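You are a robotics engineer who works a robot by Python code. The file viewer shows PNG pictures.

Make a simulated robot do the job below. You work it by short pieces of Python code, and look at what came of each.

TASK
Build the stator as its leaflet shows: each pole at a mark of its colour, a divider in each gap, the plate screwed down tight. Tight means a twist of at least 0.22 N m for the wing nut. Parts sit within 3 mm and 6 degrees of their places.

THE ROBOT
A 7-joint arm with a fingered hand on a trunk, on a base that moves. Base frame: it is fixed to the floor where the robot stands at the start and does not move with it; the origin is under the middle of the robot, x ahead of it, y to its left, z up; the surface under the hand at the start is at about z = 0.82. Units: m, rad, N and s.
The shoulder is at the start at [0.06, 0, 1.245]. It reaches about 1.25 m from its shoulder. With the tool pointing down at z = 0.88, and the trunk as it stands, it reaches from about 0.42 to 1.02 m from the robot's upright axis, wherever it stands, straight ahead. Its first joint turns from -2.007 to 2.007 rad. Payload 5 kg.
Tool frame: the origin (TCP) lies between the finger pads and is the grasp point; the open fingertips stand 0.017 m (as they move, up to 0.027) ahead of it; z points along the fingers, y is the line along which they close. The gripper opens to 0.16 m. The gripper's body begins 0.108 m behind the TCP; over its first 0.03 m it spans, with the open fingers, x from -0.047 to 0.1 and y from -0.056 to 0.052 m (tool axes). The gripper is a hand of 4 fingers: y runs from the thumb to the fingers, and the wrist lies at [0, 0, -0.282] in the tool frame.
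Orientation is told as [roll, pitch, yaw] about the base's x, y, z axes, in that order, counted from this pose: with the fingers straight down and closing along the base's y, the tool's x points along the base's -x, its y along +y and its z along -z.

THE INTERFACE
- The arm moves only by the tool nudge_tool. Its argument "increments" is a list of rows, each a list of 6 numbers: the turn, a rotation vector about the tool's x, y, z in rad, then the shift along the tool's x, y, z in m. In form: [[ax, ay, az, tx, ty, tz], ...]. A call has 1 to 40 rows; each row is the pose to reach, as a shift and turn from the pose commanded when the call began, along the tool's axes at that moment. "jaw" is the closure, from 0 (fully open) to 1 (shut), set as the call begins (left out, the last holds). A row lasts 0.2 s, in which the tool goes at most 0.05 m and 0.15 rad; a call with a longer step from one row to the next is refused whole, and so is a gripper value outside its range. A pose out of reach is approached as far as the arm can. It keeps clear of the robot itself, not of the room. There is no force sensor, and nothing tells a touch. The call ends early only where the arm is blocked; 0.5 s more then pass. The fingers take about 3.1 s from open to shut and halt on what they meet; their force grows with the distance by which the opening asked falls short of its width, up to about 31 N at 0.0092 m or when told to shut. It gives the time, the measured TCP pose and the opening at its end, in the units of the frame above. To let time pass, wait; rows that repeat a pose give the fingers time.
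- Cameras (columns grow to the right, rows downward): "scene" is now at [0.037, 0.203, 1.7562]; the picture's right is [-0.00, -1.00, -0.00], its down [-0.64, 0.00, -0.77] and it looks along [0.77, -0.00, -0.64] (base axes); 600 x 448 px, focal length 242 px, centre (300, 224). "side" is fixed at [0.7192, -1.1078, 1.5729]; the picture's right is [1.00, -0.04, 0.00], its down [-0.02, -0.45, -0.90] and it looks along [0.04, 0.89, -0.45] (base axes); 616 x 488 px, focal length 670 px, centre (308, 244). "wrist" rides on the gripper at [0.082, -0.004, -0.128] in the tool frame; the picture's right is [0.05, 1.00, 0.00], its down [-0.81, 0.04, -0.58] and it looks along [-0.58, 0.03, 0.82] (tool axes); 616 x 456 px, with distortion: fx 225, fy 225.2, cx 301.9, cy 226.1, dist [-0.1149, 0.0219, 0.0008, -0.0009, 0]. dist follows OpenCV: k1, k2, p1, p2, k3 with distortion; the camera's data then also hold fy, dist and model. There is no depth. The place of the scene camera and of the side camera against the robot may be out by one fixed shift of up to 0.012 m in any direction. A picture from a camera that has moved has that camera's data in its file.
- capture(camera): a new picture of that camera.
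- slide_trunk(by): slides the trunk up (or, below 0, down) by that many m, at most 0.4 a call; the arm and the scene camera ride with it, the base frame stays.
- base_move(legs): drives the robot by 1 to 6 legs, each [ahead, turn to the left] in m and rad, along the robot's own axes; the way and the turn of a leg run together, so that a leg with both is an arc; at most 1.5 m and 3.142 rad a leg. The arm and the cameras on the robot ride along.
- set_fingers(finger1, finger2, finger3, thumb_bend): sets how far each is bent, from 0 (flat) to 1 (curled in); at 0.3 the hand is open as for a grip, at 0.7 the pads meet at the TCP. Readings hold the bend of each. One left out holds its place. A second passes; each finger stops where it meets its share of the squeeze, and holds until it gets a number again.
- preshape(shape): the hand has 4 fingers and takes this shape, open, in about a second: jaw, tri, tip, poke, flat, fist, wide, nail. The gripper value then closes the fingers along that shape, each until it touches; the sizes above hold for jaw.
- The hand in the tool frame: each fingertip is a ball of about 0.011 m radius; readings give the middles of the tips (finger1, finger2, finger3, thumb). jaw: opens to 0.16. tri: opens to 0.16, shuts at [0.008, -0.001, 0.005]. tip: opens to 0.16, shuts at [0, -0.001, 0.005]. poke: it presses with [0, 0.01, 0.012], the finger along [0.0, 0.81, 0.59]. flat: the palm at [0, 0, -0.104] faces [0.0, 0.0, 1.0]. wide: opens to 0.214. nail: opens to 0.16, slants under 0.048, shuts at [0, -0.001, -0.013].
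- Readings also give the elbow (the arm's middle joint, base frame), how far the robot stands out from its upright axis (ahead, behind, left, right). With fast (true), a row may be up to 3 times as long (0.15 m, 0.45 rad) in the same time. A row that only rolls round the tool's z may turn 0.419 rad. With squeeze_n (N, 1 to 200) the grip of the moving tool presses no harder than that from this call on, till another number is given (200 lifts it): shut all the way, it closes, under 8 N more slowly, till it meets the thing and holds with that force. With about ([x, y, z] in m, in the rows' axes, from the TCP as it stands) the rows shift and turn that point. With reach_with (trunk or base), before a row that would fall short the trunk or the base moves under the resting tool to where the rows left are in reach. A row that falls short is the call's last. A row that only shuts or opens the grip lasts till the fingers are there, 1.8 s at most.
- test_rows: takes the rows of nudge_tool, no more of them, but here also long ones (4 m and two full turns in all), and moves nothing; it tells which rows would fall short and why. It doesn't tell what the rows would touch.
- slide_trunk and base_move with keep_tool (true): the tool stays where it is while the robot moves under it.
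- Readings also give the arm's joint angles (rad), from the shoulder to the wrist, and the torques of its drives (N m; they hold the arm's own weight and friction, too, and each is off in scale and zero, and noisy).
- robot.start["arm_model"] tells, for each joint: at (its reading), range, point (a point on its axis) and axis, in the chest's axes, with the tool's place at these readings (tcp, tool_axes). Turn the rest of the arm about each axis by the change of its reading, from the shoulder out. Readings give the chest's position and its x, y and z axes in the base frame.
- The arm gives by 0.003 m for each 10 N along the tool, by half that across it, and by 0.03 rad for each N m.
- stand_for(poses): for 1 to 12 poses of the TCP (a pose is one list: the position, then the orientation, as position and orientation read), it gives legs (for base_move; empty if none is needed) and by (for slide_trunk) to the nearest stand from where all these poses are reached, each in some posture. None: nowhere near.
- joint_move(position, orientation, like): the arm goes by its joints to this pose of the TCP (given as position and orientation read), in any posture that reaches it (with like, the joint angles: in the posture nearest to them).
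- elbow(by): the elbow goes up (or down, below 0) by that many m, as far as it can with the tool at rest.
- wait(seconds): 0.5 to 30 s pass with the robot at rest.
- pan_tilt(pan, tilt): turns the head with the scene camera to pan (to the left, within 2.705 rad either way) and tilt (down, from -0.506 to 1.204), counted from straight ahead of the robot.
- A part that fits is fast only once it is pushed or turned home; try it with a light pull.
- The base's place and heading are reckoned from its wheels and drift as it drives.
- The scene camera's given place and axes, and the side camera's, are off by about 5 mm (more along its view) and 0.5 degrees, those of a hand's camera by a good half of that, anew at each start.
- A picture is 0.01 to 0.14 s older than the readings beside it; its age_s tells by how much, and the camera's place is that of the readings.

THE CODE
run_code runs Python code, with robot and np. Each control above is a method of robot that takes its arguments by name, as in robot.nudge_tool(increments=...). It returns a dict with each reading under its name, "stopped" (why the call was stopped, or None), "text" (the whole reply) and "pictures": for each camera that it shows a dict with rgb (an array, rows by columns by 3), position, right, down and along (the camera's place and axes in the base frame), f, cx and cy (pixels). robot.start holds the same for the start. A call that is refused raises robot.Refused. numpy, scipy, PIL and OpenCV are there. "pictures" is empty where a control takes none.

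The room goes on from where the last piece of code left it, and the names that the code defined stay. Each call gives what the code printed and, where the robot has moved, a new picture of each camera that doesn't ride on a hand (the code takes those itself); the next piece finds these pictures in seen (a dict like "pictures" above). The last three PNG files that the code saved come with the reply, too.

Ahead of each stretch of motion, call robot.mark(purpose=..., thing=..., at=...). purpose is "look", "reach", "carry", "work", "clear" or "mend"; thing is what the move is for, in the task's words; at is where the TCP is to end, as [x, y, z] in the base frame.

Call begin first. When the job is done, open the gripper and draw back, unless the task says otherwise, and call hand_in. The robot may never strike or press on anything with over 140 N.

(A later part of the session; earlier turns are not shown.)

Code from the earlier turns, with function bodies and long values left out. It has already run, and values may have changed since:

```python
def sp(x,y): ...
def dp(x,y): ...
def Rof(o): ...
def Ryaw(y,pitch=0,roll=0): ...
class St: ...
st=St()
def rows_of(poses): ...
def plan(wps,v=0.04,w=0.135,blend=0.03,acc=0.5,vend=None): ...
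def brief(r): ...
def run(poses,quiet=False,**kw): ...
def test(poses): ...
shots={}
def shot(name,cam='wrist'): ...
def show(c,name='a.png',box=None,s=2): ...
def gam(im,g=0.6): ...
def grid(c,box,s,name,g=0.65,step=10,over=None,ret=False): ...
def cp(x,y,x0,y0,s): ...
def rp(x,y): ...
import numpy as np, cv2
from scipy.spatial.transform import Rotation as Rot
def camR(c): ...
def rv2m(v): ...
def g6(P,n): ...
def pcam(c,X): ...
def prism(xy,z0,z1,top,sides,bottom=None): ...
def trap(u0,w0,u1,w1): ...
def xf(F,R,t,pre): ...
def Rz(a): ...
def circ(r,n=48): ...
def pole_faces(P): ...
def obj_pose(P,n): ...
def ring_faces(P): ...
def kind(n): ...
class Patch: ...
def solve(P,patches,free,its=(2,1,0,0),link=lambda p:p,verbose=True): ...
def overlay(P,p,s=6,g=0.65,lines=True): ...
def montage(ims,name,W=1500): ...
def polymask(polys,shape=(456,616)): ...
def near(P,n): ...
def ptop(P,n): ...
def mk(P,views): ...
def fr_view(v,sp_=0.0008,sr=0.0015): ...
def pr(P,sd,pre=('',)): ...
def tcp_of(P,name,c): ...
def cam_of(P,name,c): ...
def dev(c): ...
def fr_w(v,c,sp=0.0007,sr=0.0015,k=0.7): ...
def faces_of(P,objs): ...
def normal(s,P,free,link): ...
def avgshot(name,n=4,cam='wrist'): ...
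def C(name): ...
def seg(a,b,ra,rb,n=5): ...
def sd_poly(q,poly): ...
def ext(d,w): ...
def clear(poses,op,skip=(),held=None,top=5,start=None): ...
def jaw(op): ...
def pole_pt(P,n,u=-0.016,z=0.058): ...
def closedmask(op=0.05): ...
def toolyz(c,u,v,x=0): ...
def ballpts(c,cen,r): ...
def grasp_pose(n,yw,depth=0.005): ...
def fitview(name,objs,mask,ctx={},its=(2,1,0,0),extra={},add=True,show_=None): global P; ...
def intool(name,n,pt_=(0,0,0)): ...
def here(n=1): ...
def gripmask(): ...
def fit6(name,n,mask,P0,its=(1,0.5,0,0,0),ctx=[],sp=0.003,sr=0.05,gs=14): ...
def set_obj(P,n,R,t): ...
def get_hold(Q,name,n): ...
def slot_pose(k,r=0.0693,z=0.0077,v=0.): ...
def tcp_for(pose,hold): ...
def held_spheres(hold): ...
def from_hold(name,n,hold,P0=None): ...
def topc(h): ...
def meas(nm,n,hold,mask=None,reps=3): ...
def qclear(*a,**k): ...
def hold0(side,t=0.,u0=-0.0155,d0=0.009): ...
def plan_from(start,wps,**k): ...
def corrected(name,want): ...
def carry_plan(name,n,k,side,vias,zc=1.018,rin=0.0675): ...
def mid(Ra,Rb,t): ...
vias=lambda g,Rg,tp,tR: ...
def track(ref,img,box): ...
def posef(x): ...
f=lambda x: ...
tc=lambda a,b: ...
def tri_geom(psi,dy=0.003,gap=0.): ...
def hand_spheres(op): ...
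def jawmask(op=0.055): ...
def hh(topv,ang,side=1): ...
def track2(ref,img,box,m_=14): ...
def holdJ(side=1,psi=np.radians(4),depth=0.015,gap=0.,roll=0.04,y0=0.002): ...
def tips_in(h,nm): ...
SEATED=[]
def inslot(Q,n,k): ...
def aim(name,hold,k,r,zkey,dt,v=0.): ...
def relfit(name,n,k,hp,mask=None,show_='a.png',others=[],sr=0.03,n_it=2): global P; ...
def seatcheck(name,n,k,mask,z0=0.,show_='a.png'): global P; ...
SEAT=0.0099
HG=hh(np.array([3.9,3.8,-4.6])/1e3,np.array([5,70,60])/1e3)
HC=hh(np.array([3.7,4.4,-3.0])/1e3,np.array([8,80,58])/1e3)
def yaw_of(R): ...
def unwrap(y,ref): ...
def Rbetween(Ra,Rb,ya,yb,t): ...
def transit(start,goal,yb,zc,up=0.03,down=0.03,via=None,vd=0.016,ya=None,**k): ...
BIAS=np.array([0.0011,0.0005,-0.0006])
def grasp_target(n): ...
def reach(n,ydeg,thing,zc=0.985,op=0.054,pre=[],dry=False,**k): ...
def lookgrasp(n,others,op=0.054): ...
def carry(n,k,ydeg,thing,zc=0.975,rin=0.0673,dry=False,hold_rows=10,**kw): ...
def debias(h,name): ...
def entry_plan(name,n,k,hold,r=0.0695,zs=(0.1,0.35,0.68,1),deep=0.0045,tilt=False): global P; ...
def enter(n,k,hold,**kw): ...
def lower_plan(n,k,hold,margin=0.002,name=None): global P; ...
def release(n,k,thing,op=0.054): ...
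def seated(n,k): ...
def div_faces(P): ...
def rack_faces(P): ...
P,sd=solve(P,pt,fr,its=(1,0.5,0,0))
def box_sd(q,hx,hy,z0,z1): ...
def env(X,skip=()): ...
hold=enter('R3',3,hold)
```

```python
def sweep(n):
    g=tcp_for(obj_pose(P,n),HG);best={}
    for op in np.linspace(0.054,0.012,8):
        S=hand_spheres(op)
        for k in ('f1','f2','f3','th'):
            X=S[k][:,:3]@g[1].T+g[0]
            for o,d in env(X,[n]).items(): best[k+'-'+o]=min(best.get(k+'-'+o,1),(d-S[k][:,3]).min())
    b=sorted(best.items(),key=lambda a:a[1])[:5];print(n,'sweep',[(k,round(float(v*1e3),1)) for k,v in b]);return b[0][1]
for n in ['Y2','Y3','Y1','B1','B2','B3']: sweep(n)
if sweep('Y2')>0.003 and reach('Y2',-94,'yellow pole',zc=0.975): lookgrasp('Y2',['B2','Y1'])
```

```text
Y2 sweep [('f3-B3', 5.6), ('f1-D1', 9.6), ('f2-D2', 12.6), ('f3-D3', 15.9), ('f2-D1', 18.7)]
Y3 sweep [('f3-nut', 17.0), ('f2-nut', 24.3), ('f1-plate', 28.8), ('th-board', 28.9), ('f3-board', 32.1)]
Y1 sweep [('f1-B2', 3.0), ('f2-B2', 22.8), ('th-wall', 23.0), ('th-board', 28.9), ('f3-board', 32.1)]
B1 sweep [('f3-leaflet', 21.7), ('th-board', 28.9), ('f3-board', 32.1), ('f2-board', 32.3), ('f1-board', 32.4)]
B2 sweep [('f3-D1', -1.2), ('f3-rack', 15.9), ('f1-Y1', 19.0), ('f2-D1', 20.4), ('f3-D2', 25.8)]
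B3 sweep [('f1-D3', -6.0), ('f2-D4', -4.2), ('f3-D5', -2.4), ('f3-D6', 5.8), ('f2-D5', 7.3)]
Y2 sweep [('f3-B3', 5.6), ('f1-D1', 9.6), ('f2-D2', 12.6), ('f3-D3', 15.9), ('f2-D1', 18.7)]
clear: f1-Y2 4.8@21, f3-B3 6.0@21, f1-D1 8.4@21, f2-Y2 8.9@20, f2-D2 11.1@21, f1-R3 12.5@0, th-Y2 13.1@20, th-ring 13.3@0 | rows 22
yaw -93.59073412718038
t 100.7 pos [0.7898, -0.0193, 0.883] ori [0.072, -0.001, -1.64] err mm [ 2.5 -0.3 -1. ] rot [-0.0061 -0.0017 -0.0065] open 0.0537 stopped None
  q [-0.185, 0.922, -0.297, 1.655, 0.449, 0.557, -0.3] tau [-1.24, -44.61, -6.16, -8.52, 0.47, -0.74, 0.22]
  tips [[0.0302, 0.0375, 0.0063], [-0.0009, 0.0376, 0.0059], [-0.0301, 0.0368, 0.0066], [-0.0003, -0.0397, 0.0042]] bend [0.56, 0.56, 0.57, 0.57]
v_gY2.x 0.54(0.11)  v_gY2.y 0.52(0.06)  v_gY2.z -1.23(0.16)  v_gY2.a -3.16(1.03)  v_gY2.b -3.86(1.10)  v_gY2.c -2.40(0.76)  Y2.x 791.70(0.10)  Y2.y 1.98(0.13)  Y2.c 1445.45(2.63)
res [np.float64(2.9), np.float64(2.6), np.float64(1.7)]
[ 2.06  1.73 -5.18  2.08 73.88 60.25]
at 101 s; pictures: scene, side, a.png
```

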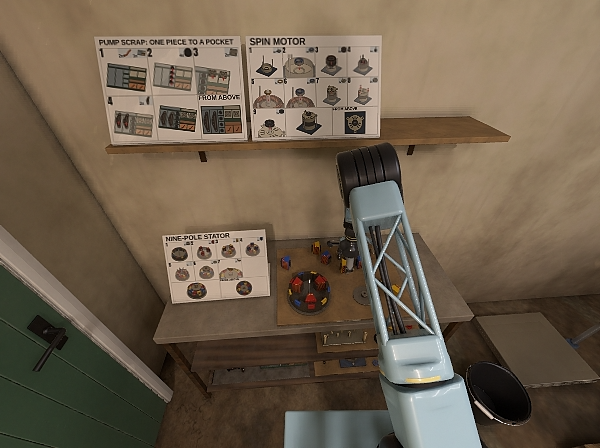

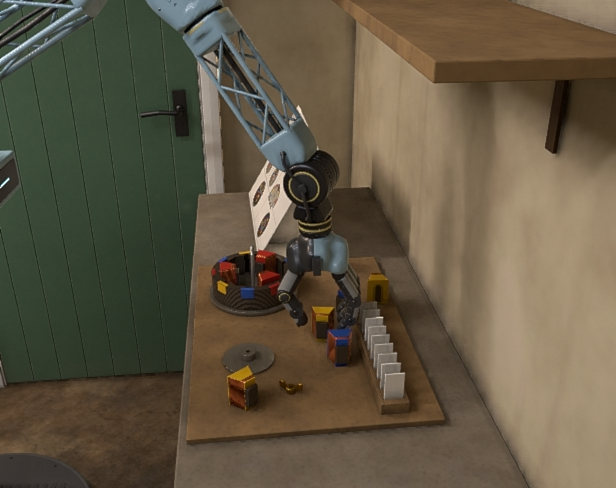

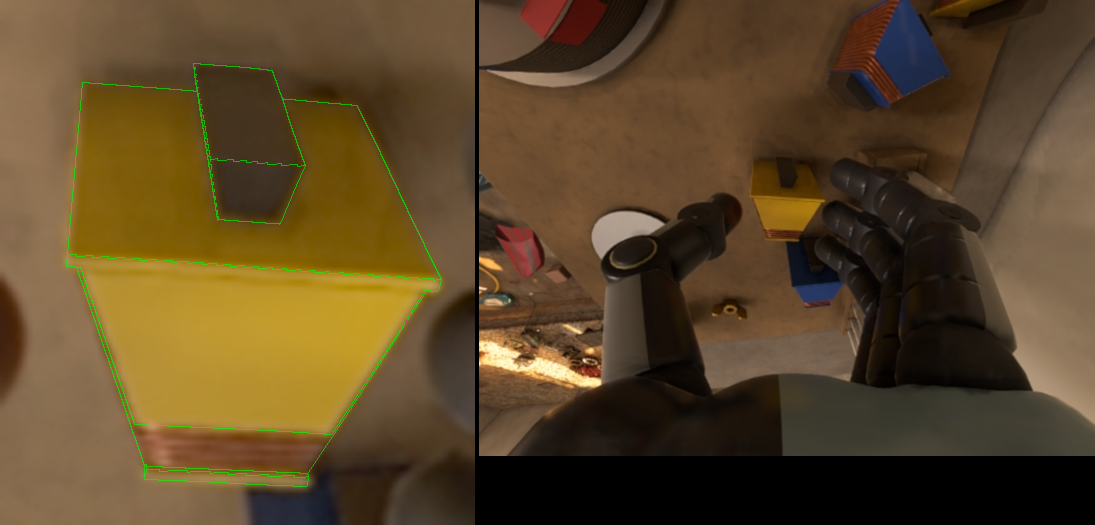

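```python
for nm in shots:
    if 'v_%s.x'%nm in P and 'cmd' in shots[nm] and not nm.startswith('side'):
        try:
            p,R=tcp_of(P,nm,shots[nm]);c=shots[nm]['cmd']
            print(nm.ljust(5),'yaw %7.1f'%np.degrees(yaw_of(c[1])),np.round(c[0],3),'true-cmd',np.round((p-c[0])*1e3,1),'dev',np.round([P['v_%s.%s'%(nm,k)]*1e3 for k in 'xyz'],1), 'rot',np.round(Rot.from_matrix(R@c[1].T).as_rotvec()*1e3,1))
        except Exception as e: print(nm,e)
carry('Y2',4,-193,'yellow pole',zc=0.985,dry=True)
```

```text
p1    yaw     0.0 [ 0.72 -0.13  0.98] true-cmd [ 2.8  1.6 -0.5] dev [ 2.8  1.6 -0.5] rot [-1.   0.7 -0.7]
p2    yaw     0.0 [0.7   0.165 0.975] true-cmd [ 0.3 -1.1  0. ] dev [ 0.3 -1.1  0. ] rot [-0.3 -2.  -0.1]
leaf  yaw     4.6 [0.655 0.53  1.09 ] true-cmd [ 0.  -0.4 -0.5] dev [ 0.  -0.4 -0.5] rot [ 3.1 -2.4 -2. ]
w0    yaw     0.0 [ 0.573 -0.35   1.178] true-cmd [ 0.3  1.  -0.8] dev [ 0.3  1.  -0.8] rot [ 0.6 -0.6  0.1]
a1    yaw    79.1 [0.809 0.189 0.945] true-cmd [ 0.3 -0.4  0.5] dev [ 0.3 -0.4  0.5] rot [ 0.7 -3.9 -0.3]
g1    yaw   -11.0 [0.813 0.188 0.894] true-cmd [ 1.1 -0.3 -1.1] dev [ 1.1 -0.3 -1.1] rot [5.  2.5 0. ]
g1d   yaw   -11.0 [0.813 0.188 0.894] true-cmd [ 1.3  1.  -0.7] dev [ 1.3  1.  -0.7] rot [6.  1.2 1.6]
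i1    yaw     4.8 [0.605 0.159 0.942] true-cmd [ 1.2  2.  -0.4] dev [ 1.2  2.  -0.4] rot [ 3.9  0.3 -1.6]
g2    yaw   -12.9 [0.815 0.189 0.892] true-cmd [ 1.4  1.3 -0.6] dev [ 1.4  1.3 -0.6] rot [4.1 0.6 1.2]
g2c   yaw   -12.9 [0.813 0.188 0.892] true-cmd [ 2.2  0.7 -0.4] dev [ 2.2  0.7 -0.4] rot [ 5.2 -0.6  0.9]
l1    yaw   -12.9 [0.813 0.188 0.912] true-cmd [ 1.3  0.2 -0.1] dev [ 1.3  0.2 -0.1] rot [ 5.9 -1.8  1.5]
l2    yaw   -12.9 [0.813 0.188 0.912] true-cmd [1.5 0.4 0.4] dev [1.5 0.4 0.4] rot [ 6.  -0.4  1.4]
l3    yaw   -12.9 [0.809 0.188 0.912] true-cmd [ 1.6  1.3 -0.5] dev [ 1.6  1.3 -0.5] rot [ 1.2 -1.   1.1]
l4    yaw    25.0 [0.784 0.174 0.894] true-cmd [1.5 2.  0.1] dev [1.5 2.  0.1] rot [-4.7  0.7 -3.8]
g3    yaw    24.5 [0.779 0.17  0.89 ] true-cmd [ 0.2  1.3 -0.7] dev [ 0.2  1.3 -0.7] rot [ 2.  -3.3  3.4]
i2    yaw     5.4 [0.602 0.158 0.941] true-cmd [2.8 1.5 0.4] dev [2.8 1.5 0.4] rot [ 2.6 -0.1  4. ]
m1    yaw     6.6 [0.762 0.158 0.912] true-cmd [ 1.7  1.4 -1.1] dev [ 1.7  1.4 -1.1] rot [ 2.4  4.1 -0.3]
j0    yaw    14.8 [0.793 0.161 0.935] true-cmd [1.4 0.9 0.5] dev [1.4 0.9 0.5] rot [ 2.8 -3.7 -0.6]
j1    yaw    15.7 [0.793 0.162 0.89 ] true-cmd [ 1.6  0.9 -1.5] dev [ 1.6  0.9 -1.5] rot [ 1.5 -2.8  0.8]
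j2    yaw    15.3 [0.793 0.162 0.892] true-cmd [ 1.8  0.8 -0.6] dev [ 1.8  0.8 -0.6] rot [2.9 2.2 1.5]
j3    yaw    15.3 [0.793 0.162 0.907] true-cmd [ 1.8  0.  -0.4] dev [ 1.8  0.  -0.4] rot [0.4 2.5 1.9]
j4    yaw    15.3 [0.793 0.162 0.907] true-cmd [ 2.1  0.  -0.7] dev [ 2.1  0.  -0.7] rot [0.5 2.8 1.9]
j5    yaw    11.3 [0.794 0.159 0.884] true-cmd [ 1.4 -0.6 -0.6] dev [ 1.4 -0.6 -0.6] rot [0.9 3.7 4.4]
j6    yaw     9.2 [0.791 0.162 0.885] true-cmd [ 1.5 -0.7 -1.4] dev [ 1.5 -0.7 -1.4] rot [0.6 3.  2.6]
j7    yaw     9.2 [0.791 0.162 0.901] true-cmd [ 0.5 -0.2 -1.3] dev [ 0.5 -0.2 -1.3] rot [-1.   2.8  2.9]
k1    yaw     6.6 [0.605 0.154 0.967] true-cmd [ 0.7  0.1 -0. ] dev [ 0.7  0.1 -0. ] rot [ 1.1 -0.5  0.6]
k2    yaw     7.5 [0.605 0.155 0.935] true-cmd [-0.4  0.9  0.4] dev [-0.4  0.9  0.4] rot [ 2.9  5.6 -4.2]
k3    yaw     7.5 [0.606 0.154 0.926] true-cmd [1.2 0.5 0.3] dev [1.2 0.5 0.3] rot [ 4.5  6.2 -4.8]
k4    yaw     7.5 [0.604 0.155 0.91 ] true-cmd [ 0.6  0.1 -1.3] dev [ 0.6  0.1 -1.3] rot [ 3.9  5.7 -4.1]
k5    yaw     7.5 [0.604 0.155 0.922] true-cmd [ 0.1  0.9 -0.9] dev [ 0.1  0.9 -0.9] rot [ 4.   5.3 -4.5]
gR1   yaw   -93.0 [0.903 0.241 0.884] true-cmd [0.6 1.4 0.1] dev [0.6 1.4 0.1] rot [-0.7  1.7  0.1]
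eR1   yaw  -112.7 [0.667 0.204 0.936] true-cmd [ 0.4  0.5 -1.2] dev [ 0.4  0.5 -1.2] rot [ 7.  -0.  -0.3]
fR1   yaw  -111.7 [0.668 0.205 0.927] true-cmd [0.1 1.6 0.5] dev [0.1 1.6 0.5] rot [ 5.2 -0.  -3.3]
sR1   yaw  -111.7 [0.668 0.205 0.921] true-cmd [0.  0.6 0.5] dev [0.  0.6 0.5] rot [ 7.2 -0.6 -3.8]
gR3   yaw  -138.7 [ 0.813 -0.227  0.884] true-cmd [-0.5 -0.4  0.4] dev [-0.5 -0.4  0.4] rot [-1.2 -9.6  3. ]
eR3   yaw   127.3 [0.679 0.127 0.936] true-cmd [ 0.4  3.3 -0.2] dev [ 0.4  3.3 -0.2] rot [-4.2  0.7  2.1]
fR3   yaw   130.7 [0.679 0.124 0.924] true-cmd [0.7 2.8 0.5] dev [0.7 2.8 0.5] rot [-5.1  2.6 -5.8]
sR3   yaw   130.7 [0.679 0.124 0.921] true-cmd [-1.3  3.2 -0.9] dev [-1.3  3.2 -0.9] rot [-5.4  0.8 -3.1]
gY2   yaw   -93.6 [ 0.787 -0.019  0.884] true-cmd [ 0.5  0.5 -1.2] dev [ 0.5  0.5 -1.2] rot [-3.2 -3.9 -2.4]
clear: held-R3 4.3@15, f3-B3 7.4@0, f3-stud 12.0@15, held-ring 12.6@15, f1-D1 22.3@0, held-stud 25.4@15, f2-D2 25.4@0, f3-D3 28.8@0 | rows 16
clear: f3-stud 7.7@0, f2-R3 17.4@1, f3-R3 20.9@1 | rows 2
yaw -192.68851551792156 rows 18
at 101 s; pictures: none, as the robot has not moved
```

```python
def carry(n,k,ydeg,thing,zc=0.975,rin=0.0673,dry=False,hold_rows=10,v=0.,bias=None,hg=None,hc=None,above=0.0045,vmax=0.038,mn=0.002,**kw):
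    hg=hg or HG;hc=hc or HC
    g,Rg=corrected('g'+n,tcp_for(obj_pose(P,n),hg));first=[(g,Rg)]*hold_rows
    tp,tR=tcp_for(slot_pose(k,rin,P['r.h']-P['p.kz0']+above,v),hc)
    hs=held_spheres(hc);hs[:,3]=0.004
    pl,yb=transit((g,Rg),(tp,tR),np.radians(ydeg),zc,up=0.05,down=0.03,vd=0.012,acc=0.3,v=vmax,**kw)
    m=clear(pl[:-2],0.022,skip=[n,'board'],held=hs,top=8,start=pl[0]);clear(pl[-2:],0.015,skip=[n,'board'],top=3,start=pl[-3]);print('yaw',np.degrees(yb),'rows',len(pl))
    tp=tp-(BIAS if bias is None else np.array(bias))
    pl,yb=transit((g,Rg),(tp,tR),np.radians(ydeg),zc,up=0.05,down=0.03,vd=0.012,acc=0.3,v=vmax,**kw)
    if dry or m<mn: return False
    robot.mark(purpose='carry',thing=thing,at=[float(tp[0]),float(tp[1]),0.915])
    r=run(first+pl,jaw=jaw(0.018));st.yaw=yb;avgshot('e'+n);return True
if carry('Y2',4,-193,'yellow pole',zc=0.985,v=0.001,bias=[0.0004,0.0015,-0.0004]): hold=relfit('eY2','Y2',4,HC)
```

```text
clear: held-R3 5.2@16, f3-B3 7.3@0, f3-stud 10.1@16, held-ring 11.4@16, f1-D1 22.1@0, f2-D2 25.2@0, held-stud 26.1@16, held-R1 27.3@16 | rows 17
clear: f3-stud 7.1@0, f2-R3 17.2@1, f3-R3 20.6@1 | rows 2
yaw -192.68851551792156 rows 19
t 107.0 pos [0.6971, 0.1546, 0.9347] ori [0.08, 0.009, 2.925] err mm [ 1.6  1.  -0.8] rot [-0.0004 -0.001   0.0049] open 0.0201 stopped None
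  q [-0.838, 0.941, -0.789, 1.805, 0.806, 0.787, 1.435] tau [-0.58, -42.85, -13.12, -6.99, 0.23, -0.52, 0.21]
  tips [[0.0299, 0.0207, 0.0056], [0.0, 0.026, 0.0068], [-0.0298, 0.0154, 0.0054], [-0.0001, -0.0228, 0.0041]] bend [0.66, 0.62, 0.68, 0.65]
v_eY2.x -0.28(0.05)  v_eY2.y 3.40(0.06)  v_eY2.z -0.39(0.07)  v_eY2.a -3.39(0.92)  v_eY2.b 0.88(0.75)  v_eY2.c 3.31(0.76)
eY2 107.0 hold [ 5.01  3.53 -3.79  3.33 47.24 96.54] res 3.6 3.2
[array([  7.8, -15.1,  44. ]), array([-21.4, -23.3,  43. ]), array([-52.1, -15.6,  43.8]), array([-26.3,  25.3,  43.4])]
slot 4: back r 67.64  v 1.37  key above ring 5.46  bottom above seat 43.68 | lean out -6.7 lean v 35.7 yaw -35.6 mrad
at 107 s; pictures: scene, side, a.png
```

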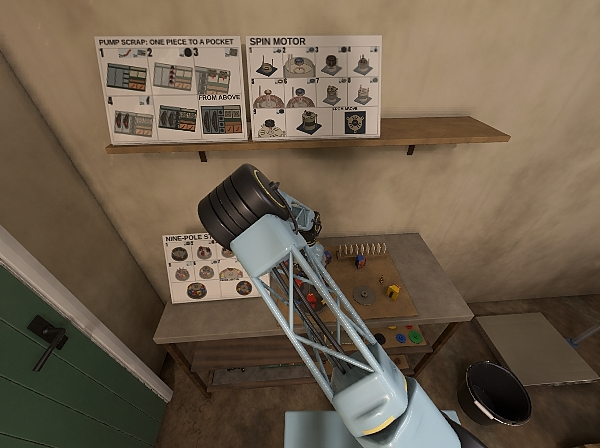

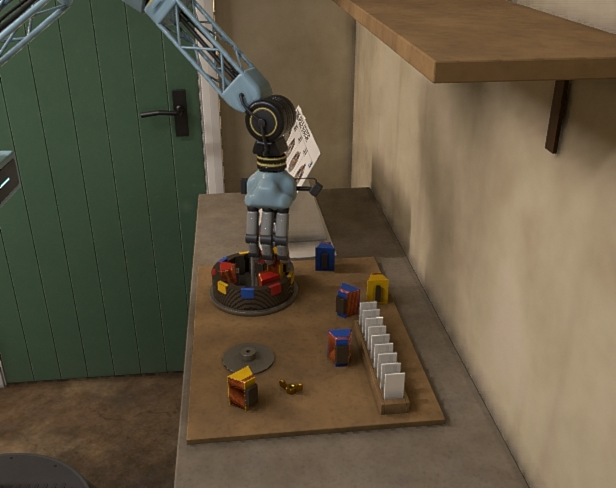

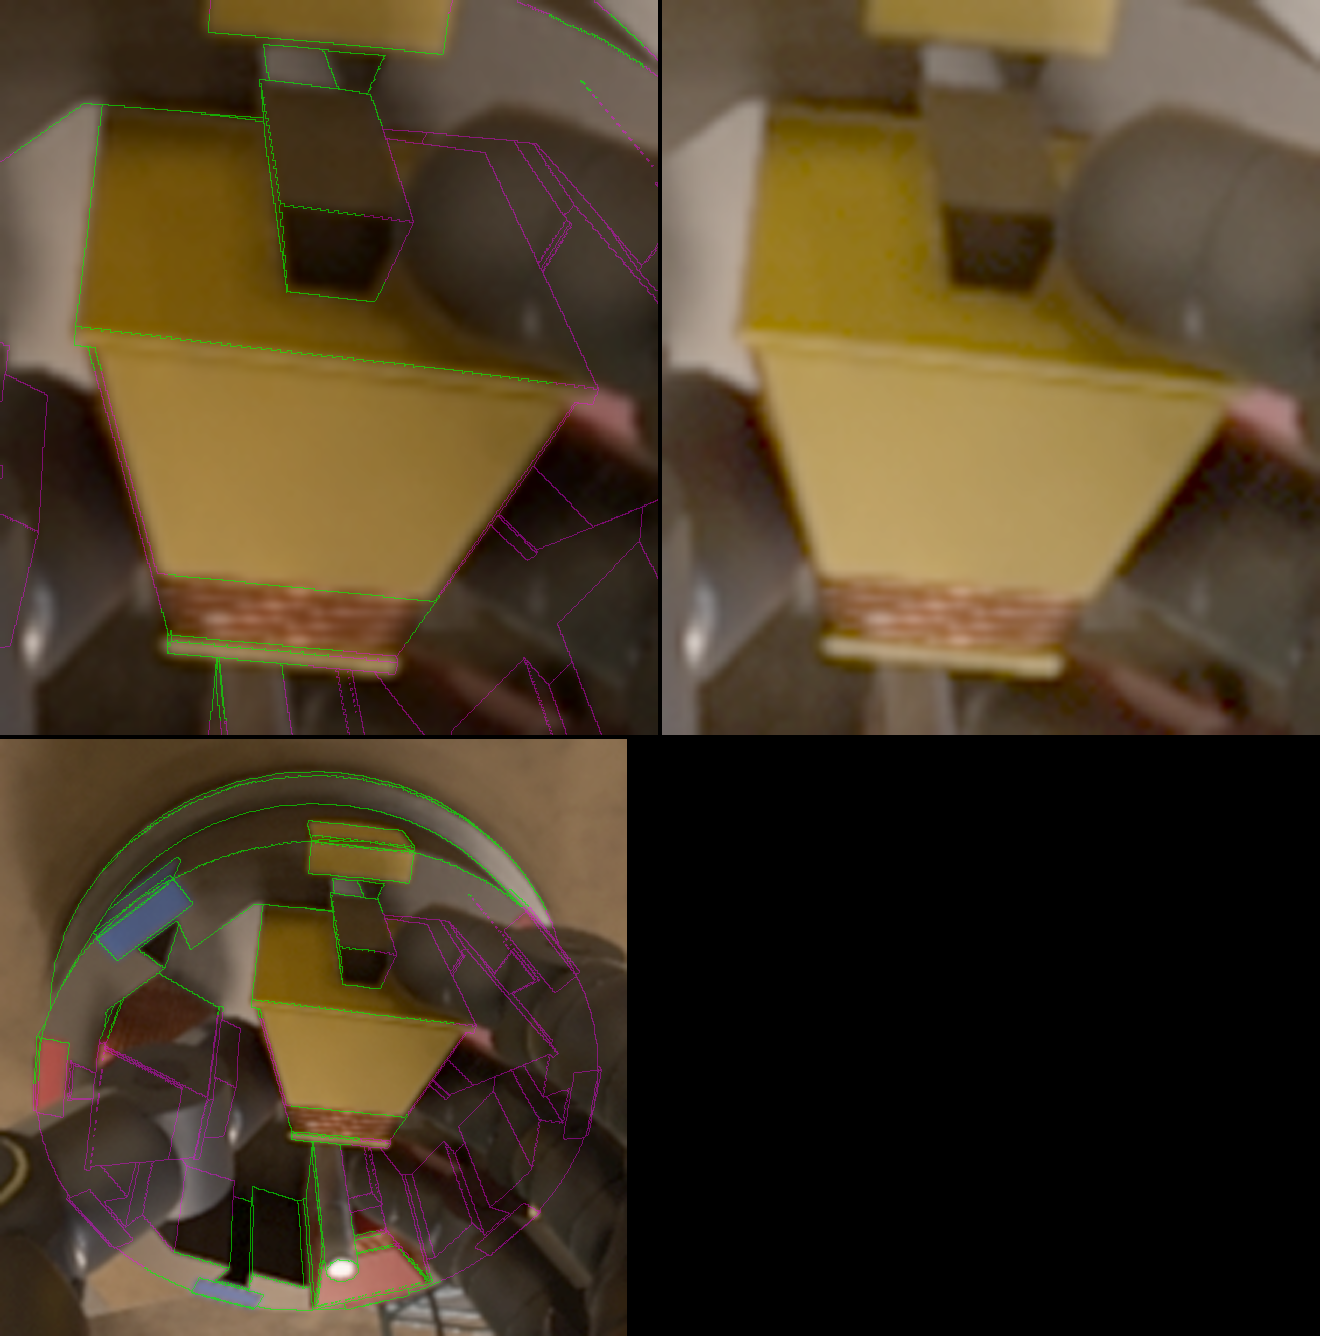

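```python
hold=enter('Y2',4,hold,tilt=0.6)
```

```text
slot 4: back r 67.11  v 1.19  key above ring 4.43  bottom above seat 42.66 | lean out -6.7 lean v 35.7 yaw -35.6 mrad
shift [ 1.47 -3.54  0.21] turn [21.4  4.  35.6] down 8.9
t 108.3 pos [0.6969, 0.151, 0.9272] ori [0.058, 0.001, 2.955] err mm [-0.   0.9  0.5] rot [ 0.001   0.0045 -0.0005] open 0.0207 stopped None
  q [-0.803, 0.935, -0.757, 1.808, 0.822, 0.77, 1.375] tau [-0.93, -42.77, -13.01, -6.46, 0.17, -0.4, 0.38]
  tips [[0.0299, 0.0207, 0.0056], [-0.0006, 0.0252, 0.0067], [-0.0302, 0.0167, 0.0048], [-0.0006, -0.0242, 0.0035]] bend [0.65, 0.62, 0.67, 0.65]
v_fY2.x -0.58(0.05)  v_fY2.y 2.47(0.06)  v_fY2.z 0.69(0.08)  v_fY2.a -1.21(0.86)  v_fY2.b 2.83(0.74)  v_fY2.c -3.29(0.75)
fY2 108.3 hold [  5.09   2.68  -2.17  20.44  47.71 124.77] res 3.7 3.3
[array([  8.3, -15.1,  46.1]), array([-21.3, -23.4,  44.6]), array([-51.8, -18.6,  45.5]), array([-27.5,  25.7,  45.5])]
slot 4: back r 69.16  v -0.86  key above ring -4.51  bottom above seat 33.72 | lean out 16.3 lean v 13.7 yaw -35.4 mrad
at 108 s; pictures: scene, side, a.png
```

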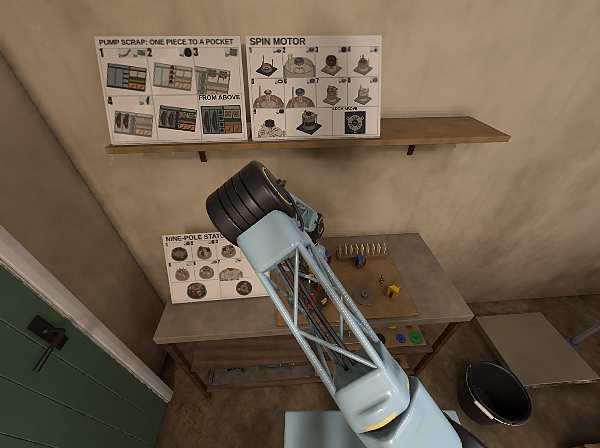

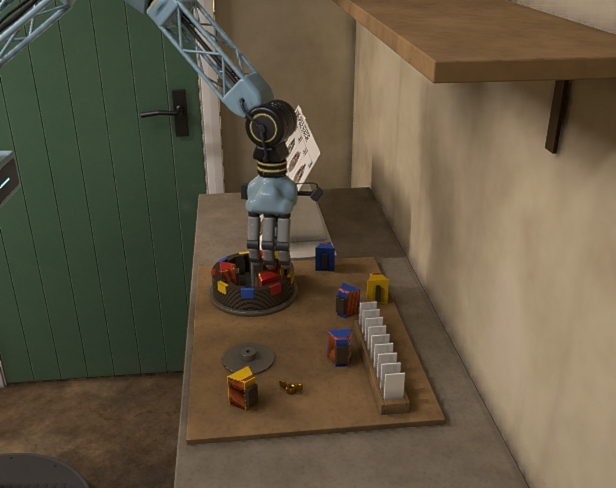

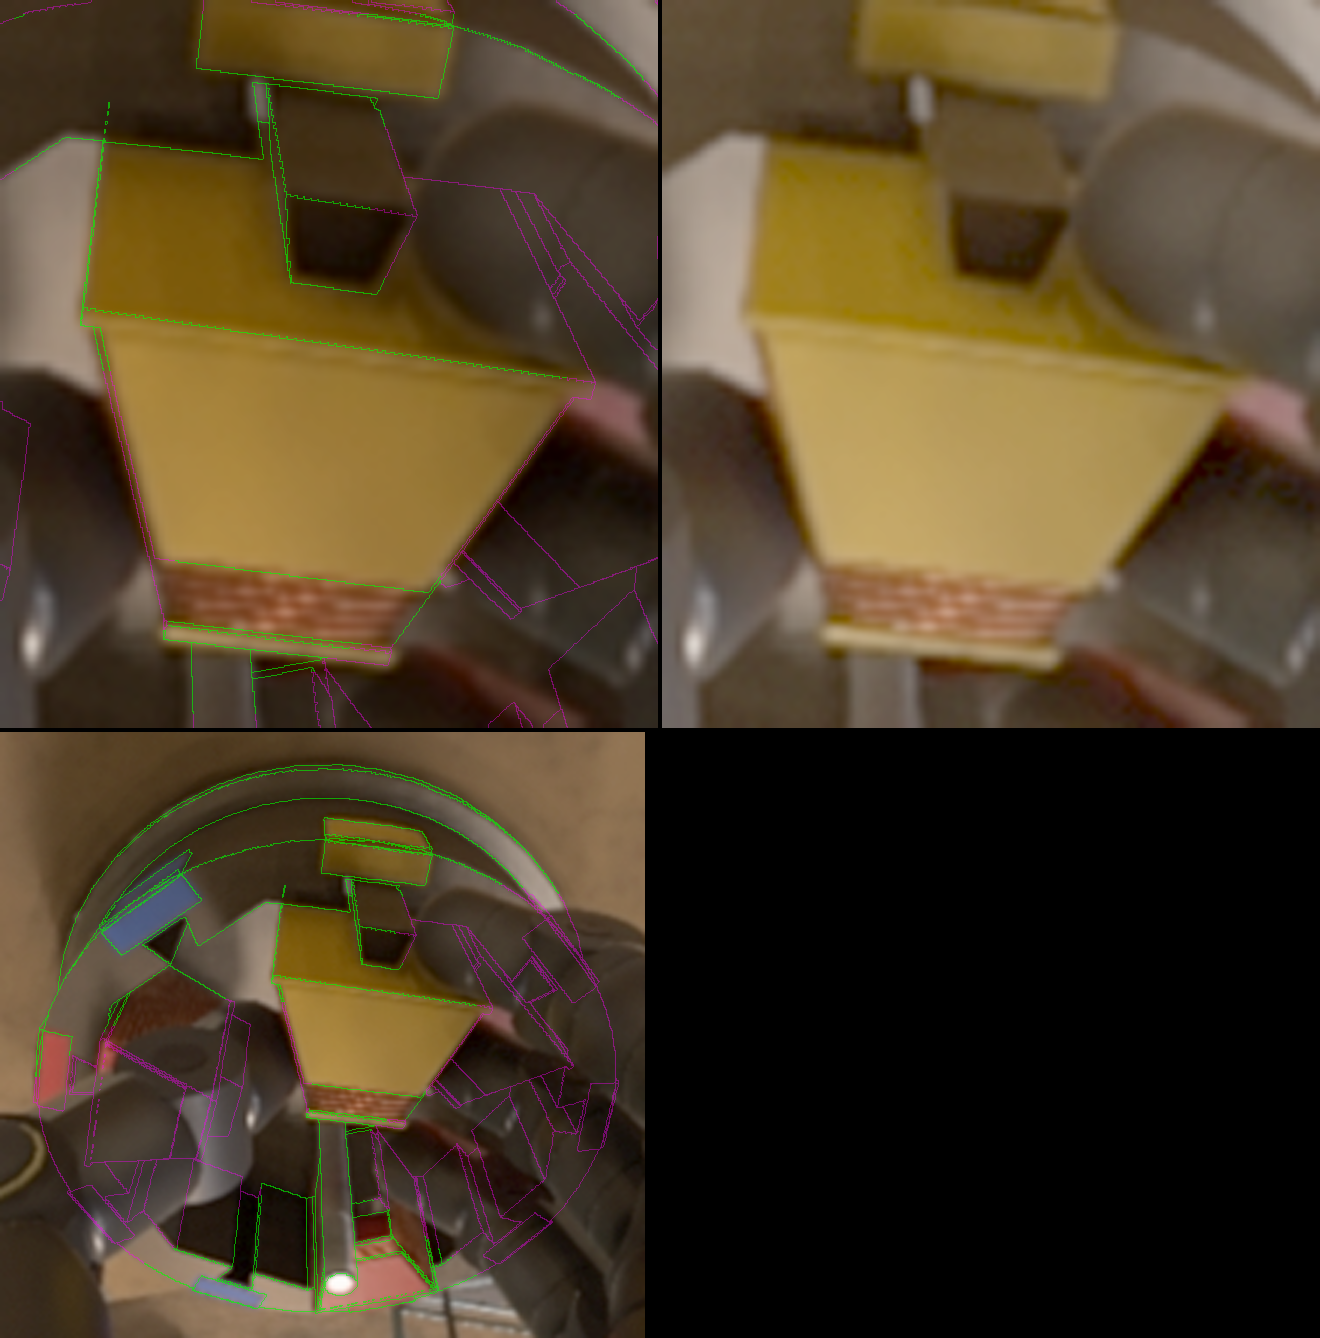

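```python
run(lower_plan('Y2',4,hold)); release('Y2',4,'yellow pole')
```

```text
shift [0.11 0.42 0.  ] down 0.0075 limited by R3 left to slide 23.8
t 109.2 pos [0.6987, 0.1514, 0.9197] ori [0.059, 0.001, 2.955] err mm [1.7 0.9 0.5] rot [ 0.      0.0046 -0.0005] open 0.02 stopped None
  q [-0.799, 0.948, -0.75, 1.805, 0.827, 0.761, 1.377] tau [-2.21, -39.82, -12.54, -5.86, 0.2, -0.48, 0.42]
  tips [[0.0299, 0.0207, 0.0056], [-0.0006, 0.0252, 0.0067], [-0.0303, 0.0157, 0.0044], [0.0, -0.0244, 0.0048]] bend [0.65, 0.62, 0.67, 0.65]
t 111.8 pos [0.6975, 0.1524, 0.9301] ori [0.057, 0.003, 2.954] err mm [ 0.5  1.9 -1.1] rot [ 0.0016  0.0023 -0.0015] open 0.0548 stopped None
  q [-0.805, 0.93, -0.759, 1.81, 0.815, 0.771, 1.382] tau [-0.58, -40.48, -12.11, -5.66, 0.43, -0.48, 0.36]
  tips [[0.0302, 0.0376, 0.0058], [0.0003, 0.0375, 0.0056], [-0.0303, 0.0381, 0.0056], [-0.0004, -0.0385, 0.0042]] bend [0.57, 0.57, 0.56, 0.56]
v_sY2.x -0.63(0.05)  v_sY2.y 2.60(0.06)  v_sY2.z -0.25(0.08)  v_sY2.a -1.66(0.78)  v_sY2.b 2.37(0.78)  v_sY2.c -1.48(0.67)
res [np.float64(3.4)]
slot 4: back r 68.77  v -0.04  key above ring -35.59  bottom above seat 2.64 | lean out 1.8 lean v 0.2 yaw -39.1 mrad
at 112 s; pictures: scene, side, a.png
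```

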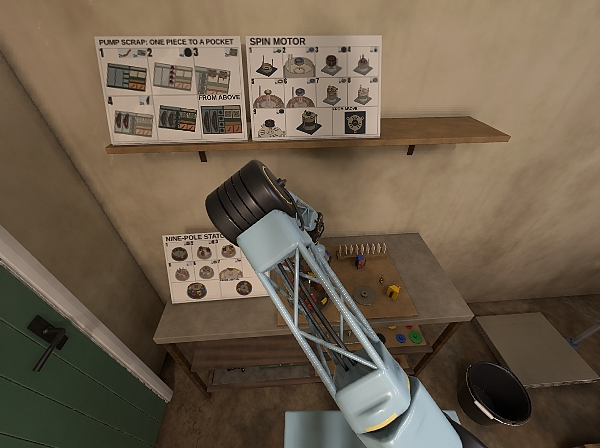

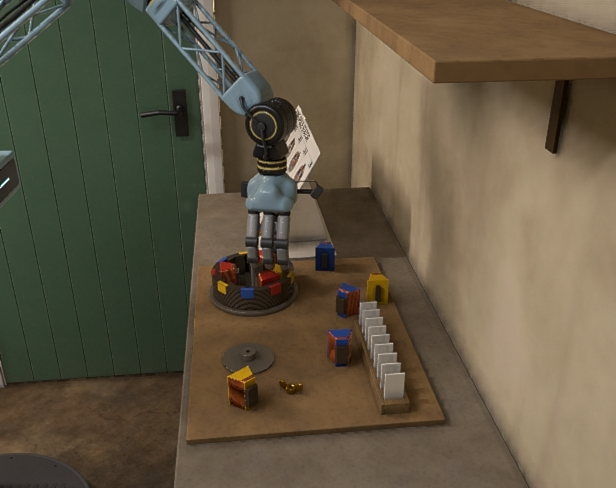

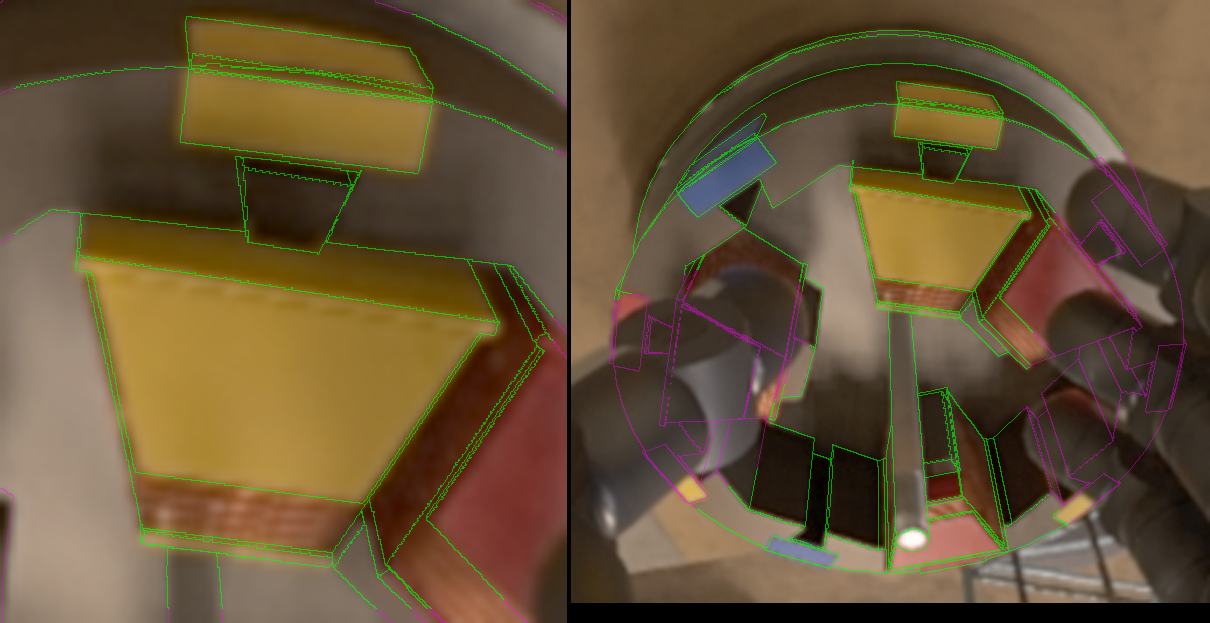

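```python
def seated(n,k,keep=True):
    Rs,ts=slot_pose(k,0.0692,SEAT);R,t=obj_pose(P,n);a=(Rs.T@R)[1,0]*0.8*keep
    if n not in SEATED: SEATED.append(n)
    SLOT[k]=n;set_obj(P,n,Rs@Rz(a),ts);st.yaw=unwrap(yaw_of(st.R),st.yaw)
SLOT={0:'R2',6:'R1',3:'R3'}
seated('Y2',4)
if reach('Y3',-46,'yellow pole',zc=0.98): lookgrasp('Y3',[])
```

```text
clear: f1-Y3 5.4@21, f2-Y3 8.4@21, th-Y3 12.7@21, f2-R3 15.4@0, f3-R3 15.6@0, f3-nut 16.3@22, f3-Y3 18.4@22, th-R1 19.0@0 | rows 23
yaw -46.155790475628315
t 116.8 pos [0.6526, -0.2075, 0.8836] ori [0.07, 0.005, -0.806] err mm [ 2.3  1.3 -0.4] rot [ 0.0001 -0.0001 -0.0004] open 0.0548 stopped None
  q [0.34, 0.792, -0.031, 1.913, 0.215, 0.417, -1.321] tau [-0.7, -39.91, -1.7, -6.05, 0.47, -0.51, 0.32]
  tips [[0.0302, 0.0376, 0.0058], [0.0003, 0.0375, 0.0056], [-0.0303, 0.0381, 0.0056], [-0.0004, -0.0385, 0.0042]] bend [0.57, 0.57, 0.56, 0.56]
v_gY3.x 1.36(1.27)  v_gY3.y 1.60(1.27)  v_gY3.z -0.46(0.24)  v_gY3.a 2.17(2.16)  v_gY3.b 1.18(2.40)  v_gY3.c -0.12(2.99)  Y3.x 638.41(1.27)  Y3.y -192.19(1.27)  Y3.c 2275.27(4.38)
res [np.float64(2.8)]
[ 1.39  0.02 -4.52  7.37 70.47 60.6 ]
at 117 s; pictures: scene, side, a.png
```

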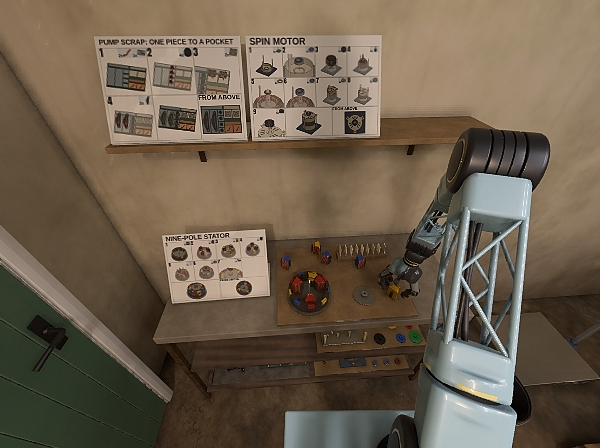

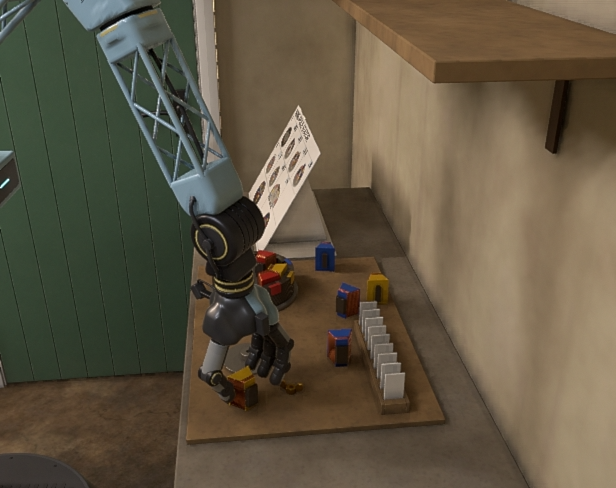

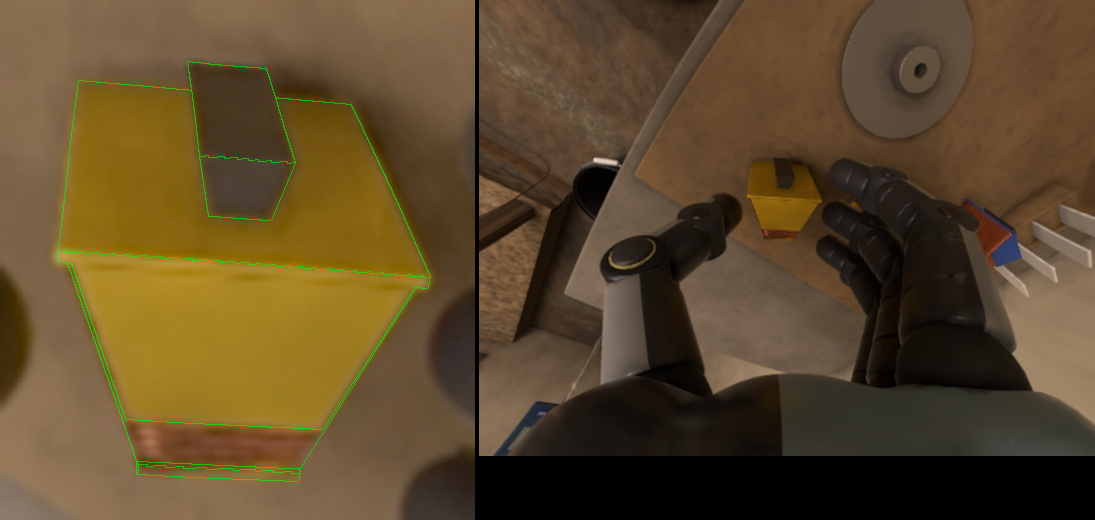

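```python
desc=lambda h: np.round(np.r_[topc(h),h[0][0,2],h[0][1,2],h[0][0,1]]*1e3,2)
print(desc(HC))
def mkhold(top,a02,a12,a01):
    z=np.array([a02,a12,-1.]);z/=np.linalg.norm(z);y=np.array([a01,-1,0.]);y-=z*(y@z);y/=np.linalg.norm(y);R=np.c_[np.cross(y,z),y,z]
    t=np.array(top)-topc((R,np.zeros(3)));return R,t
HC=mkhold([0.005,0.0036,-0.0045],0.008,0.064,0.092);print(desc(HC))
carry('Y3',7,-73,'yellow pole',zc=0.985,v=0.001,via=[(0.605,0.09),(0.60,0.165)],dry=True)
carry('Y3',7,-73,'yellow pole',zc=1.02,v=0.001,dry=True)
```

```text
[ 3.7   4.4  -3.    7.97 79.74 57.82]
[ 5.    3.6  -4.5   7.98 63.87 92.3 ]
clear: held-R1 5.4@16, held-stud 7.5@14, f3-stud 8.3@15, held-ring 11.8@16, f2-stud 21.0@14, held-R2 26.9@16, th-stud 28.6@15, f2-R1 33.3@16 | rows 17
clear: f3-stud 7.8@0, f2-R1 15.3@1, f3-R1 18.7@1 | rows 2
yaw -70.7072301443902 rows 19
clear: held-R1 5.5@17, held-stud 9.5@15, f3-stud 10.1@17, held-ring 11.9@17, held-R2 27.1@17, th-stud 31.9@16, f2-stud 32.1@16, f2-R1 33.4@17 | rows 18
clear: f3-stud 7.9@0, f2-R1 15.3@1, f3-R1 18.7@1 | rows 2
yaw -70.7072301443902 rows 20
at 117 s; pictures: none, as the robot has not moved
```

```python
if carry('Y3',7,-73,'yellow pole',zc=0.99,v=0.001,via=[(0.598,0.10),(0.598,0.18)],bias=[0.0005,0.001,-0.0005],mn=0.004): hold=relfit('eY3','Y3',7,HC)
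```

```text
clear: held-R1 5.1@17, f3-stud 9.0@16, held-ring 11.2@17, held-stud 11.3@15, f2-stud 26.6@15, held-R2 26.7@17, th-stud 29.4@16, f2-R1 32.7@17 | rows 18
clear: f3-stud 7.9@0, f2-R1 15.3@1, f3-R1 18.7@1 | rows 2
yaw -70.7072301443902 rows 20
t 123.2 pos [0.6375, 0.2027, 0.9342] ori [0.068, 0.01, -1.234] err mm [ 0.7 -0.1  0. ] rot [ 0.0033 -0.0032  0.    ] open 0.023 stopped None
  q [-0.504, 0.691, -0.213, 1.997, 0.361, 0.422, -0.318] tau [-0.57, -39.62, -4.19, -8.25, 0.47, -0.7, 0.24]
  tips [[0.0301, 0.0191, 0.0054], [-0.0003, 0.0264, 0.0073], [-0.0297, 0.0152, 0.0036], [0.0007, -0.0218, 0.003]] bend [0.66, 0.62, 0.69, 0.65]
v_eY3.x -0.51(0.06)  v_eY3.y 1.02(0.05)  v_eY3.z -0.40(0.11)  v_eY3.a 4.73(0.85)  v_eY3.b 0.84(0.89)  v_eY3.c -3.22(0.65)
eY3 123.2 hold [ 5.1   3.71 -4.28  8.39 68.78 85.49] res 4.1 3.2
[array([  7.7, -13.8,  44.1]), array([-22. , -23.8,  42.5]), array([-52.3, -14.9,  45.2]), array([-25.1,  24.5,  43.5])]
slot 7: back r 67.80  v 2.12  key above ring 4.51  bottom above seat 42.73 | lean out -3.9 lean v -4.5 yaw 3.7 mrad
at 123 s; pictures: scene, side, a.png
```

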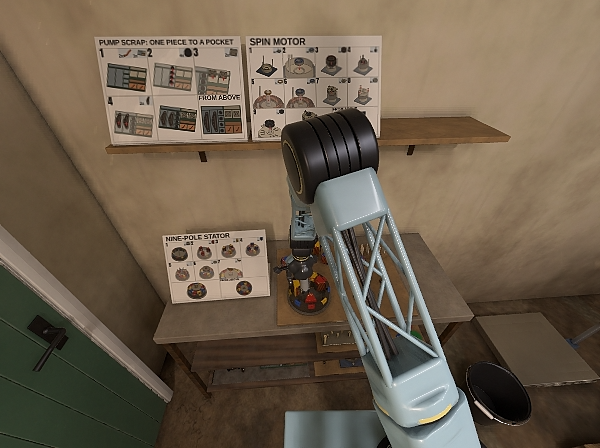

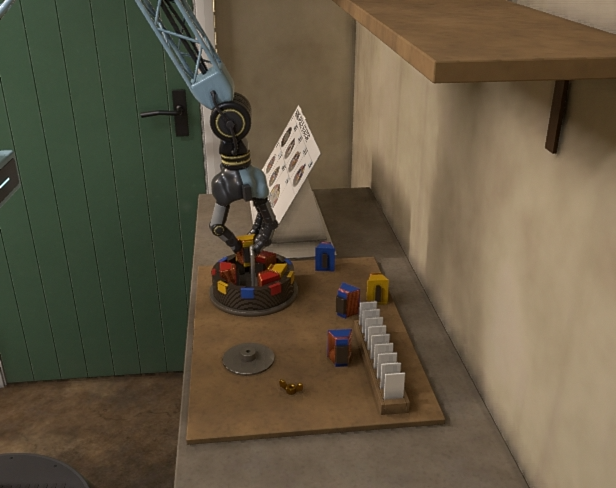

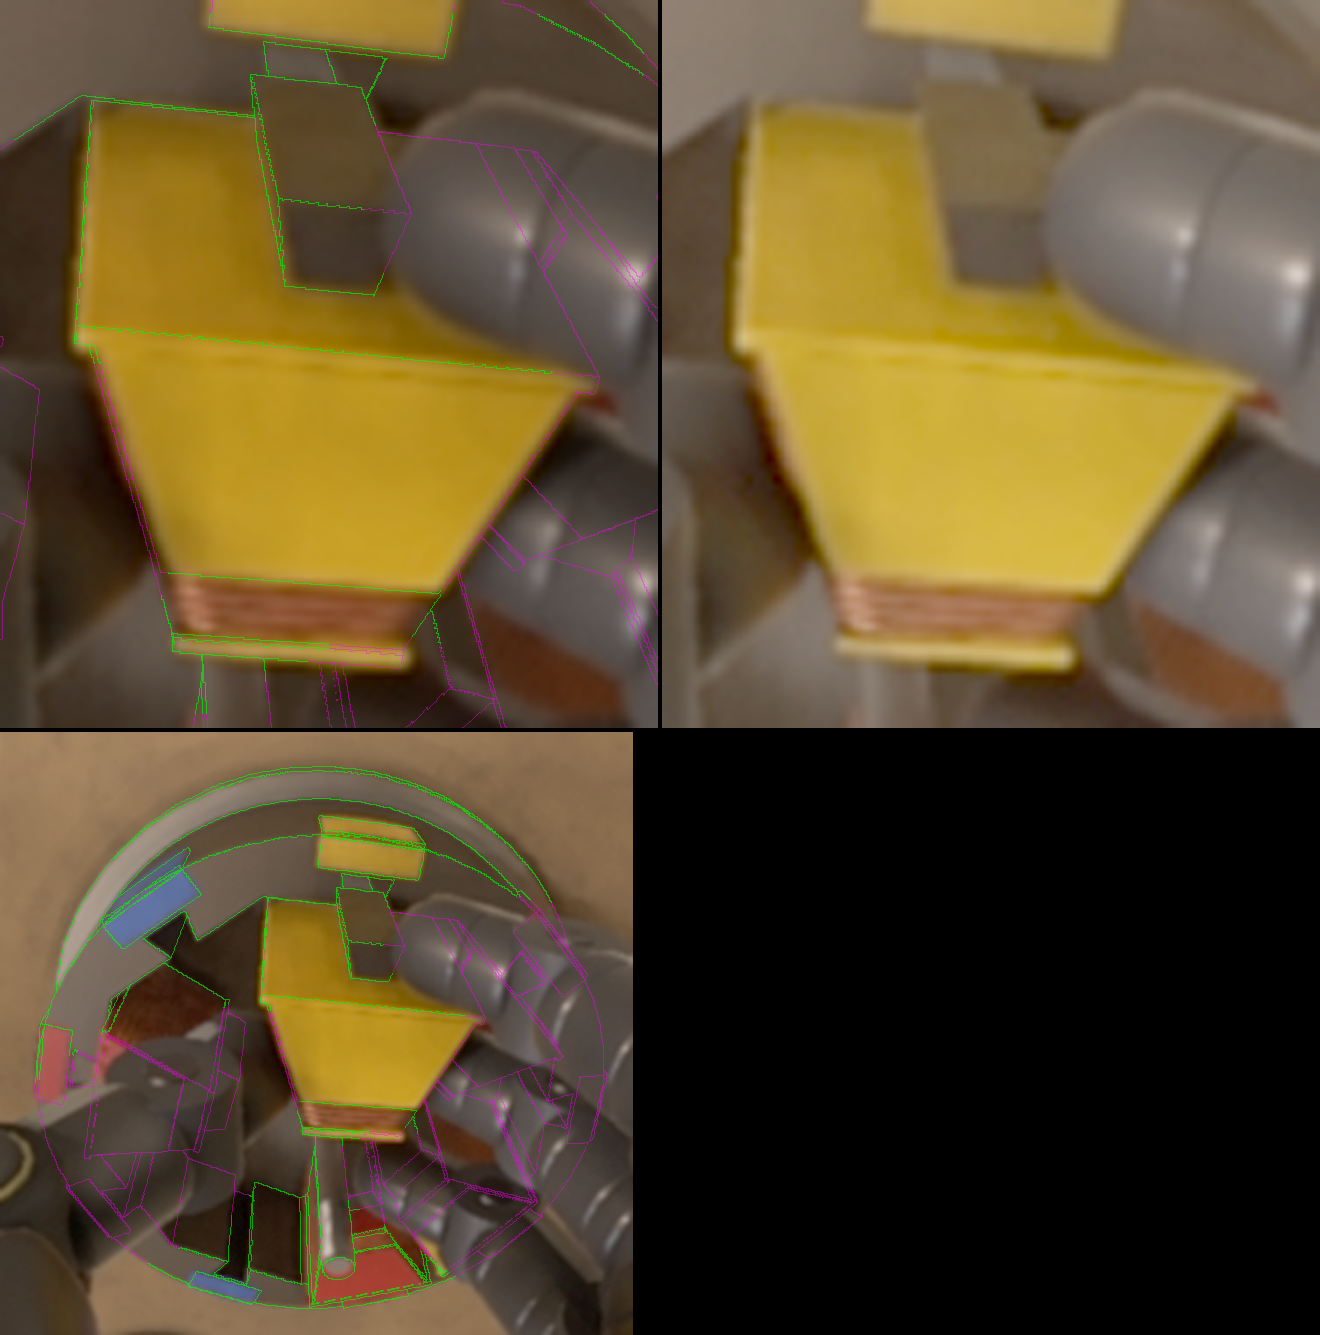

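```python
hold=enter('Y3',7,hold,r=0.0693)
```

```text
slot 7: back r 67.12  v 1.90  key above ring 3.17  bottom above seat 41.39 | lean out -3.9 lean v -4.5 yaw 3.7 mrad
shift [1.32 2.57 0.  ] turn [-0.  0. -0.] down 7.7
t 124.4 pos [0.6408, 0.2061, 0.9252] ori [0.067, 0.013, -1.234] err mm [ 2.6  0.7 -1.3] rot [ 0.0058 -0.0013  0.    ] open 0.023 stopped None
  q [-0.499, 0.709, -0.204, 1.986, 0.363, 0.414, -0.318] tau [-1.51, -40.81, -4.22, -8.7, 0.49, -0.89, 0.27]
  tips [[0.0304, 0.0192, 0.0054], [-0.0003, 0.0264, 0.0073], [-0.0297, 0.0152, 0.0036], [0.0007, -0.0218, 0.003]] bend [0.66, 0.62, 0.69, 0.65]
v_fY3.x 0.50(0.05)  v_fY3.y 0.33(0.04)  v_fY3.z -1.73(0.11)  v_fY3.a 5.36(0.79)  v_fY3.b 1.53(0.84)  v_fY3.c -2.04(0.65)
fY3 124.4 hold [ 4.83  3.78 -3.79  3.53 75.74 84.36] res 4.2 3.3
[array([  8.2, -13.9,  44.6]), array([-21.8, -23.7,  43.2]), array([-52.1, -14.8,  45.9]), array([-24.9,  24.6,  43.8])]
slot 7: back r 69.03  v -0.33  key above ring -4.86  bottom above seat 33.37 | lean out -8.9 lean v -12.4 yaw 6.0 mrad
at 124 s; pictures: scene, side, a.png
```

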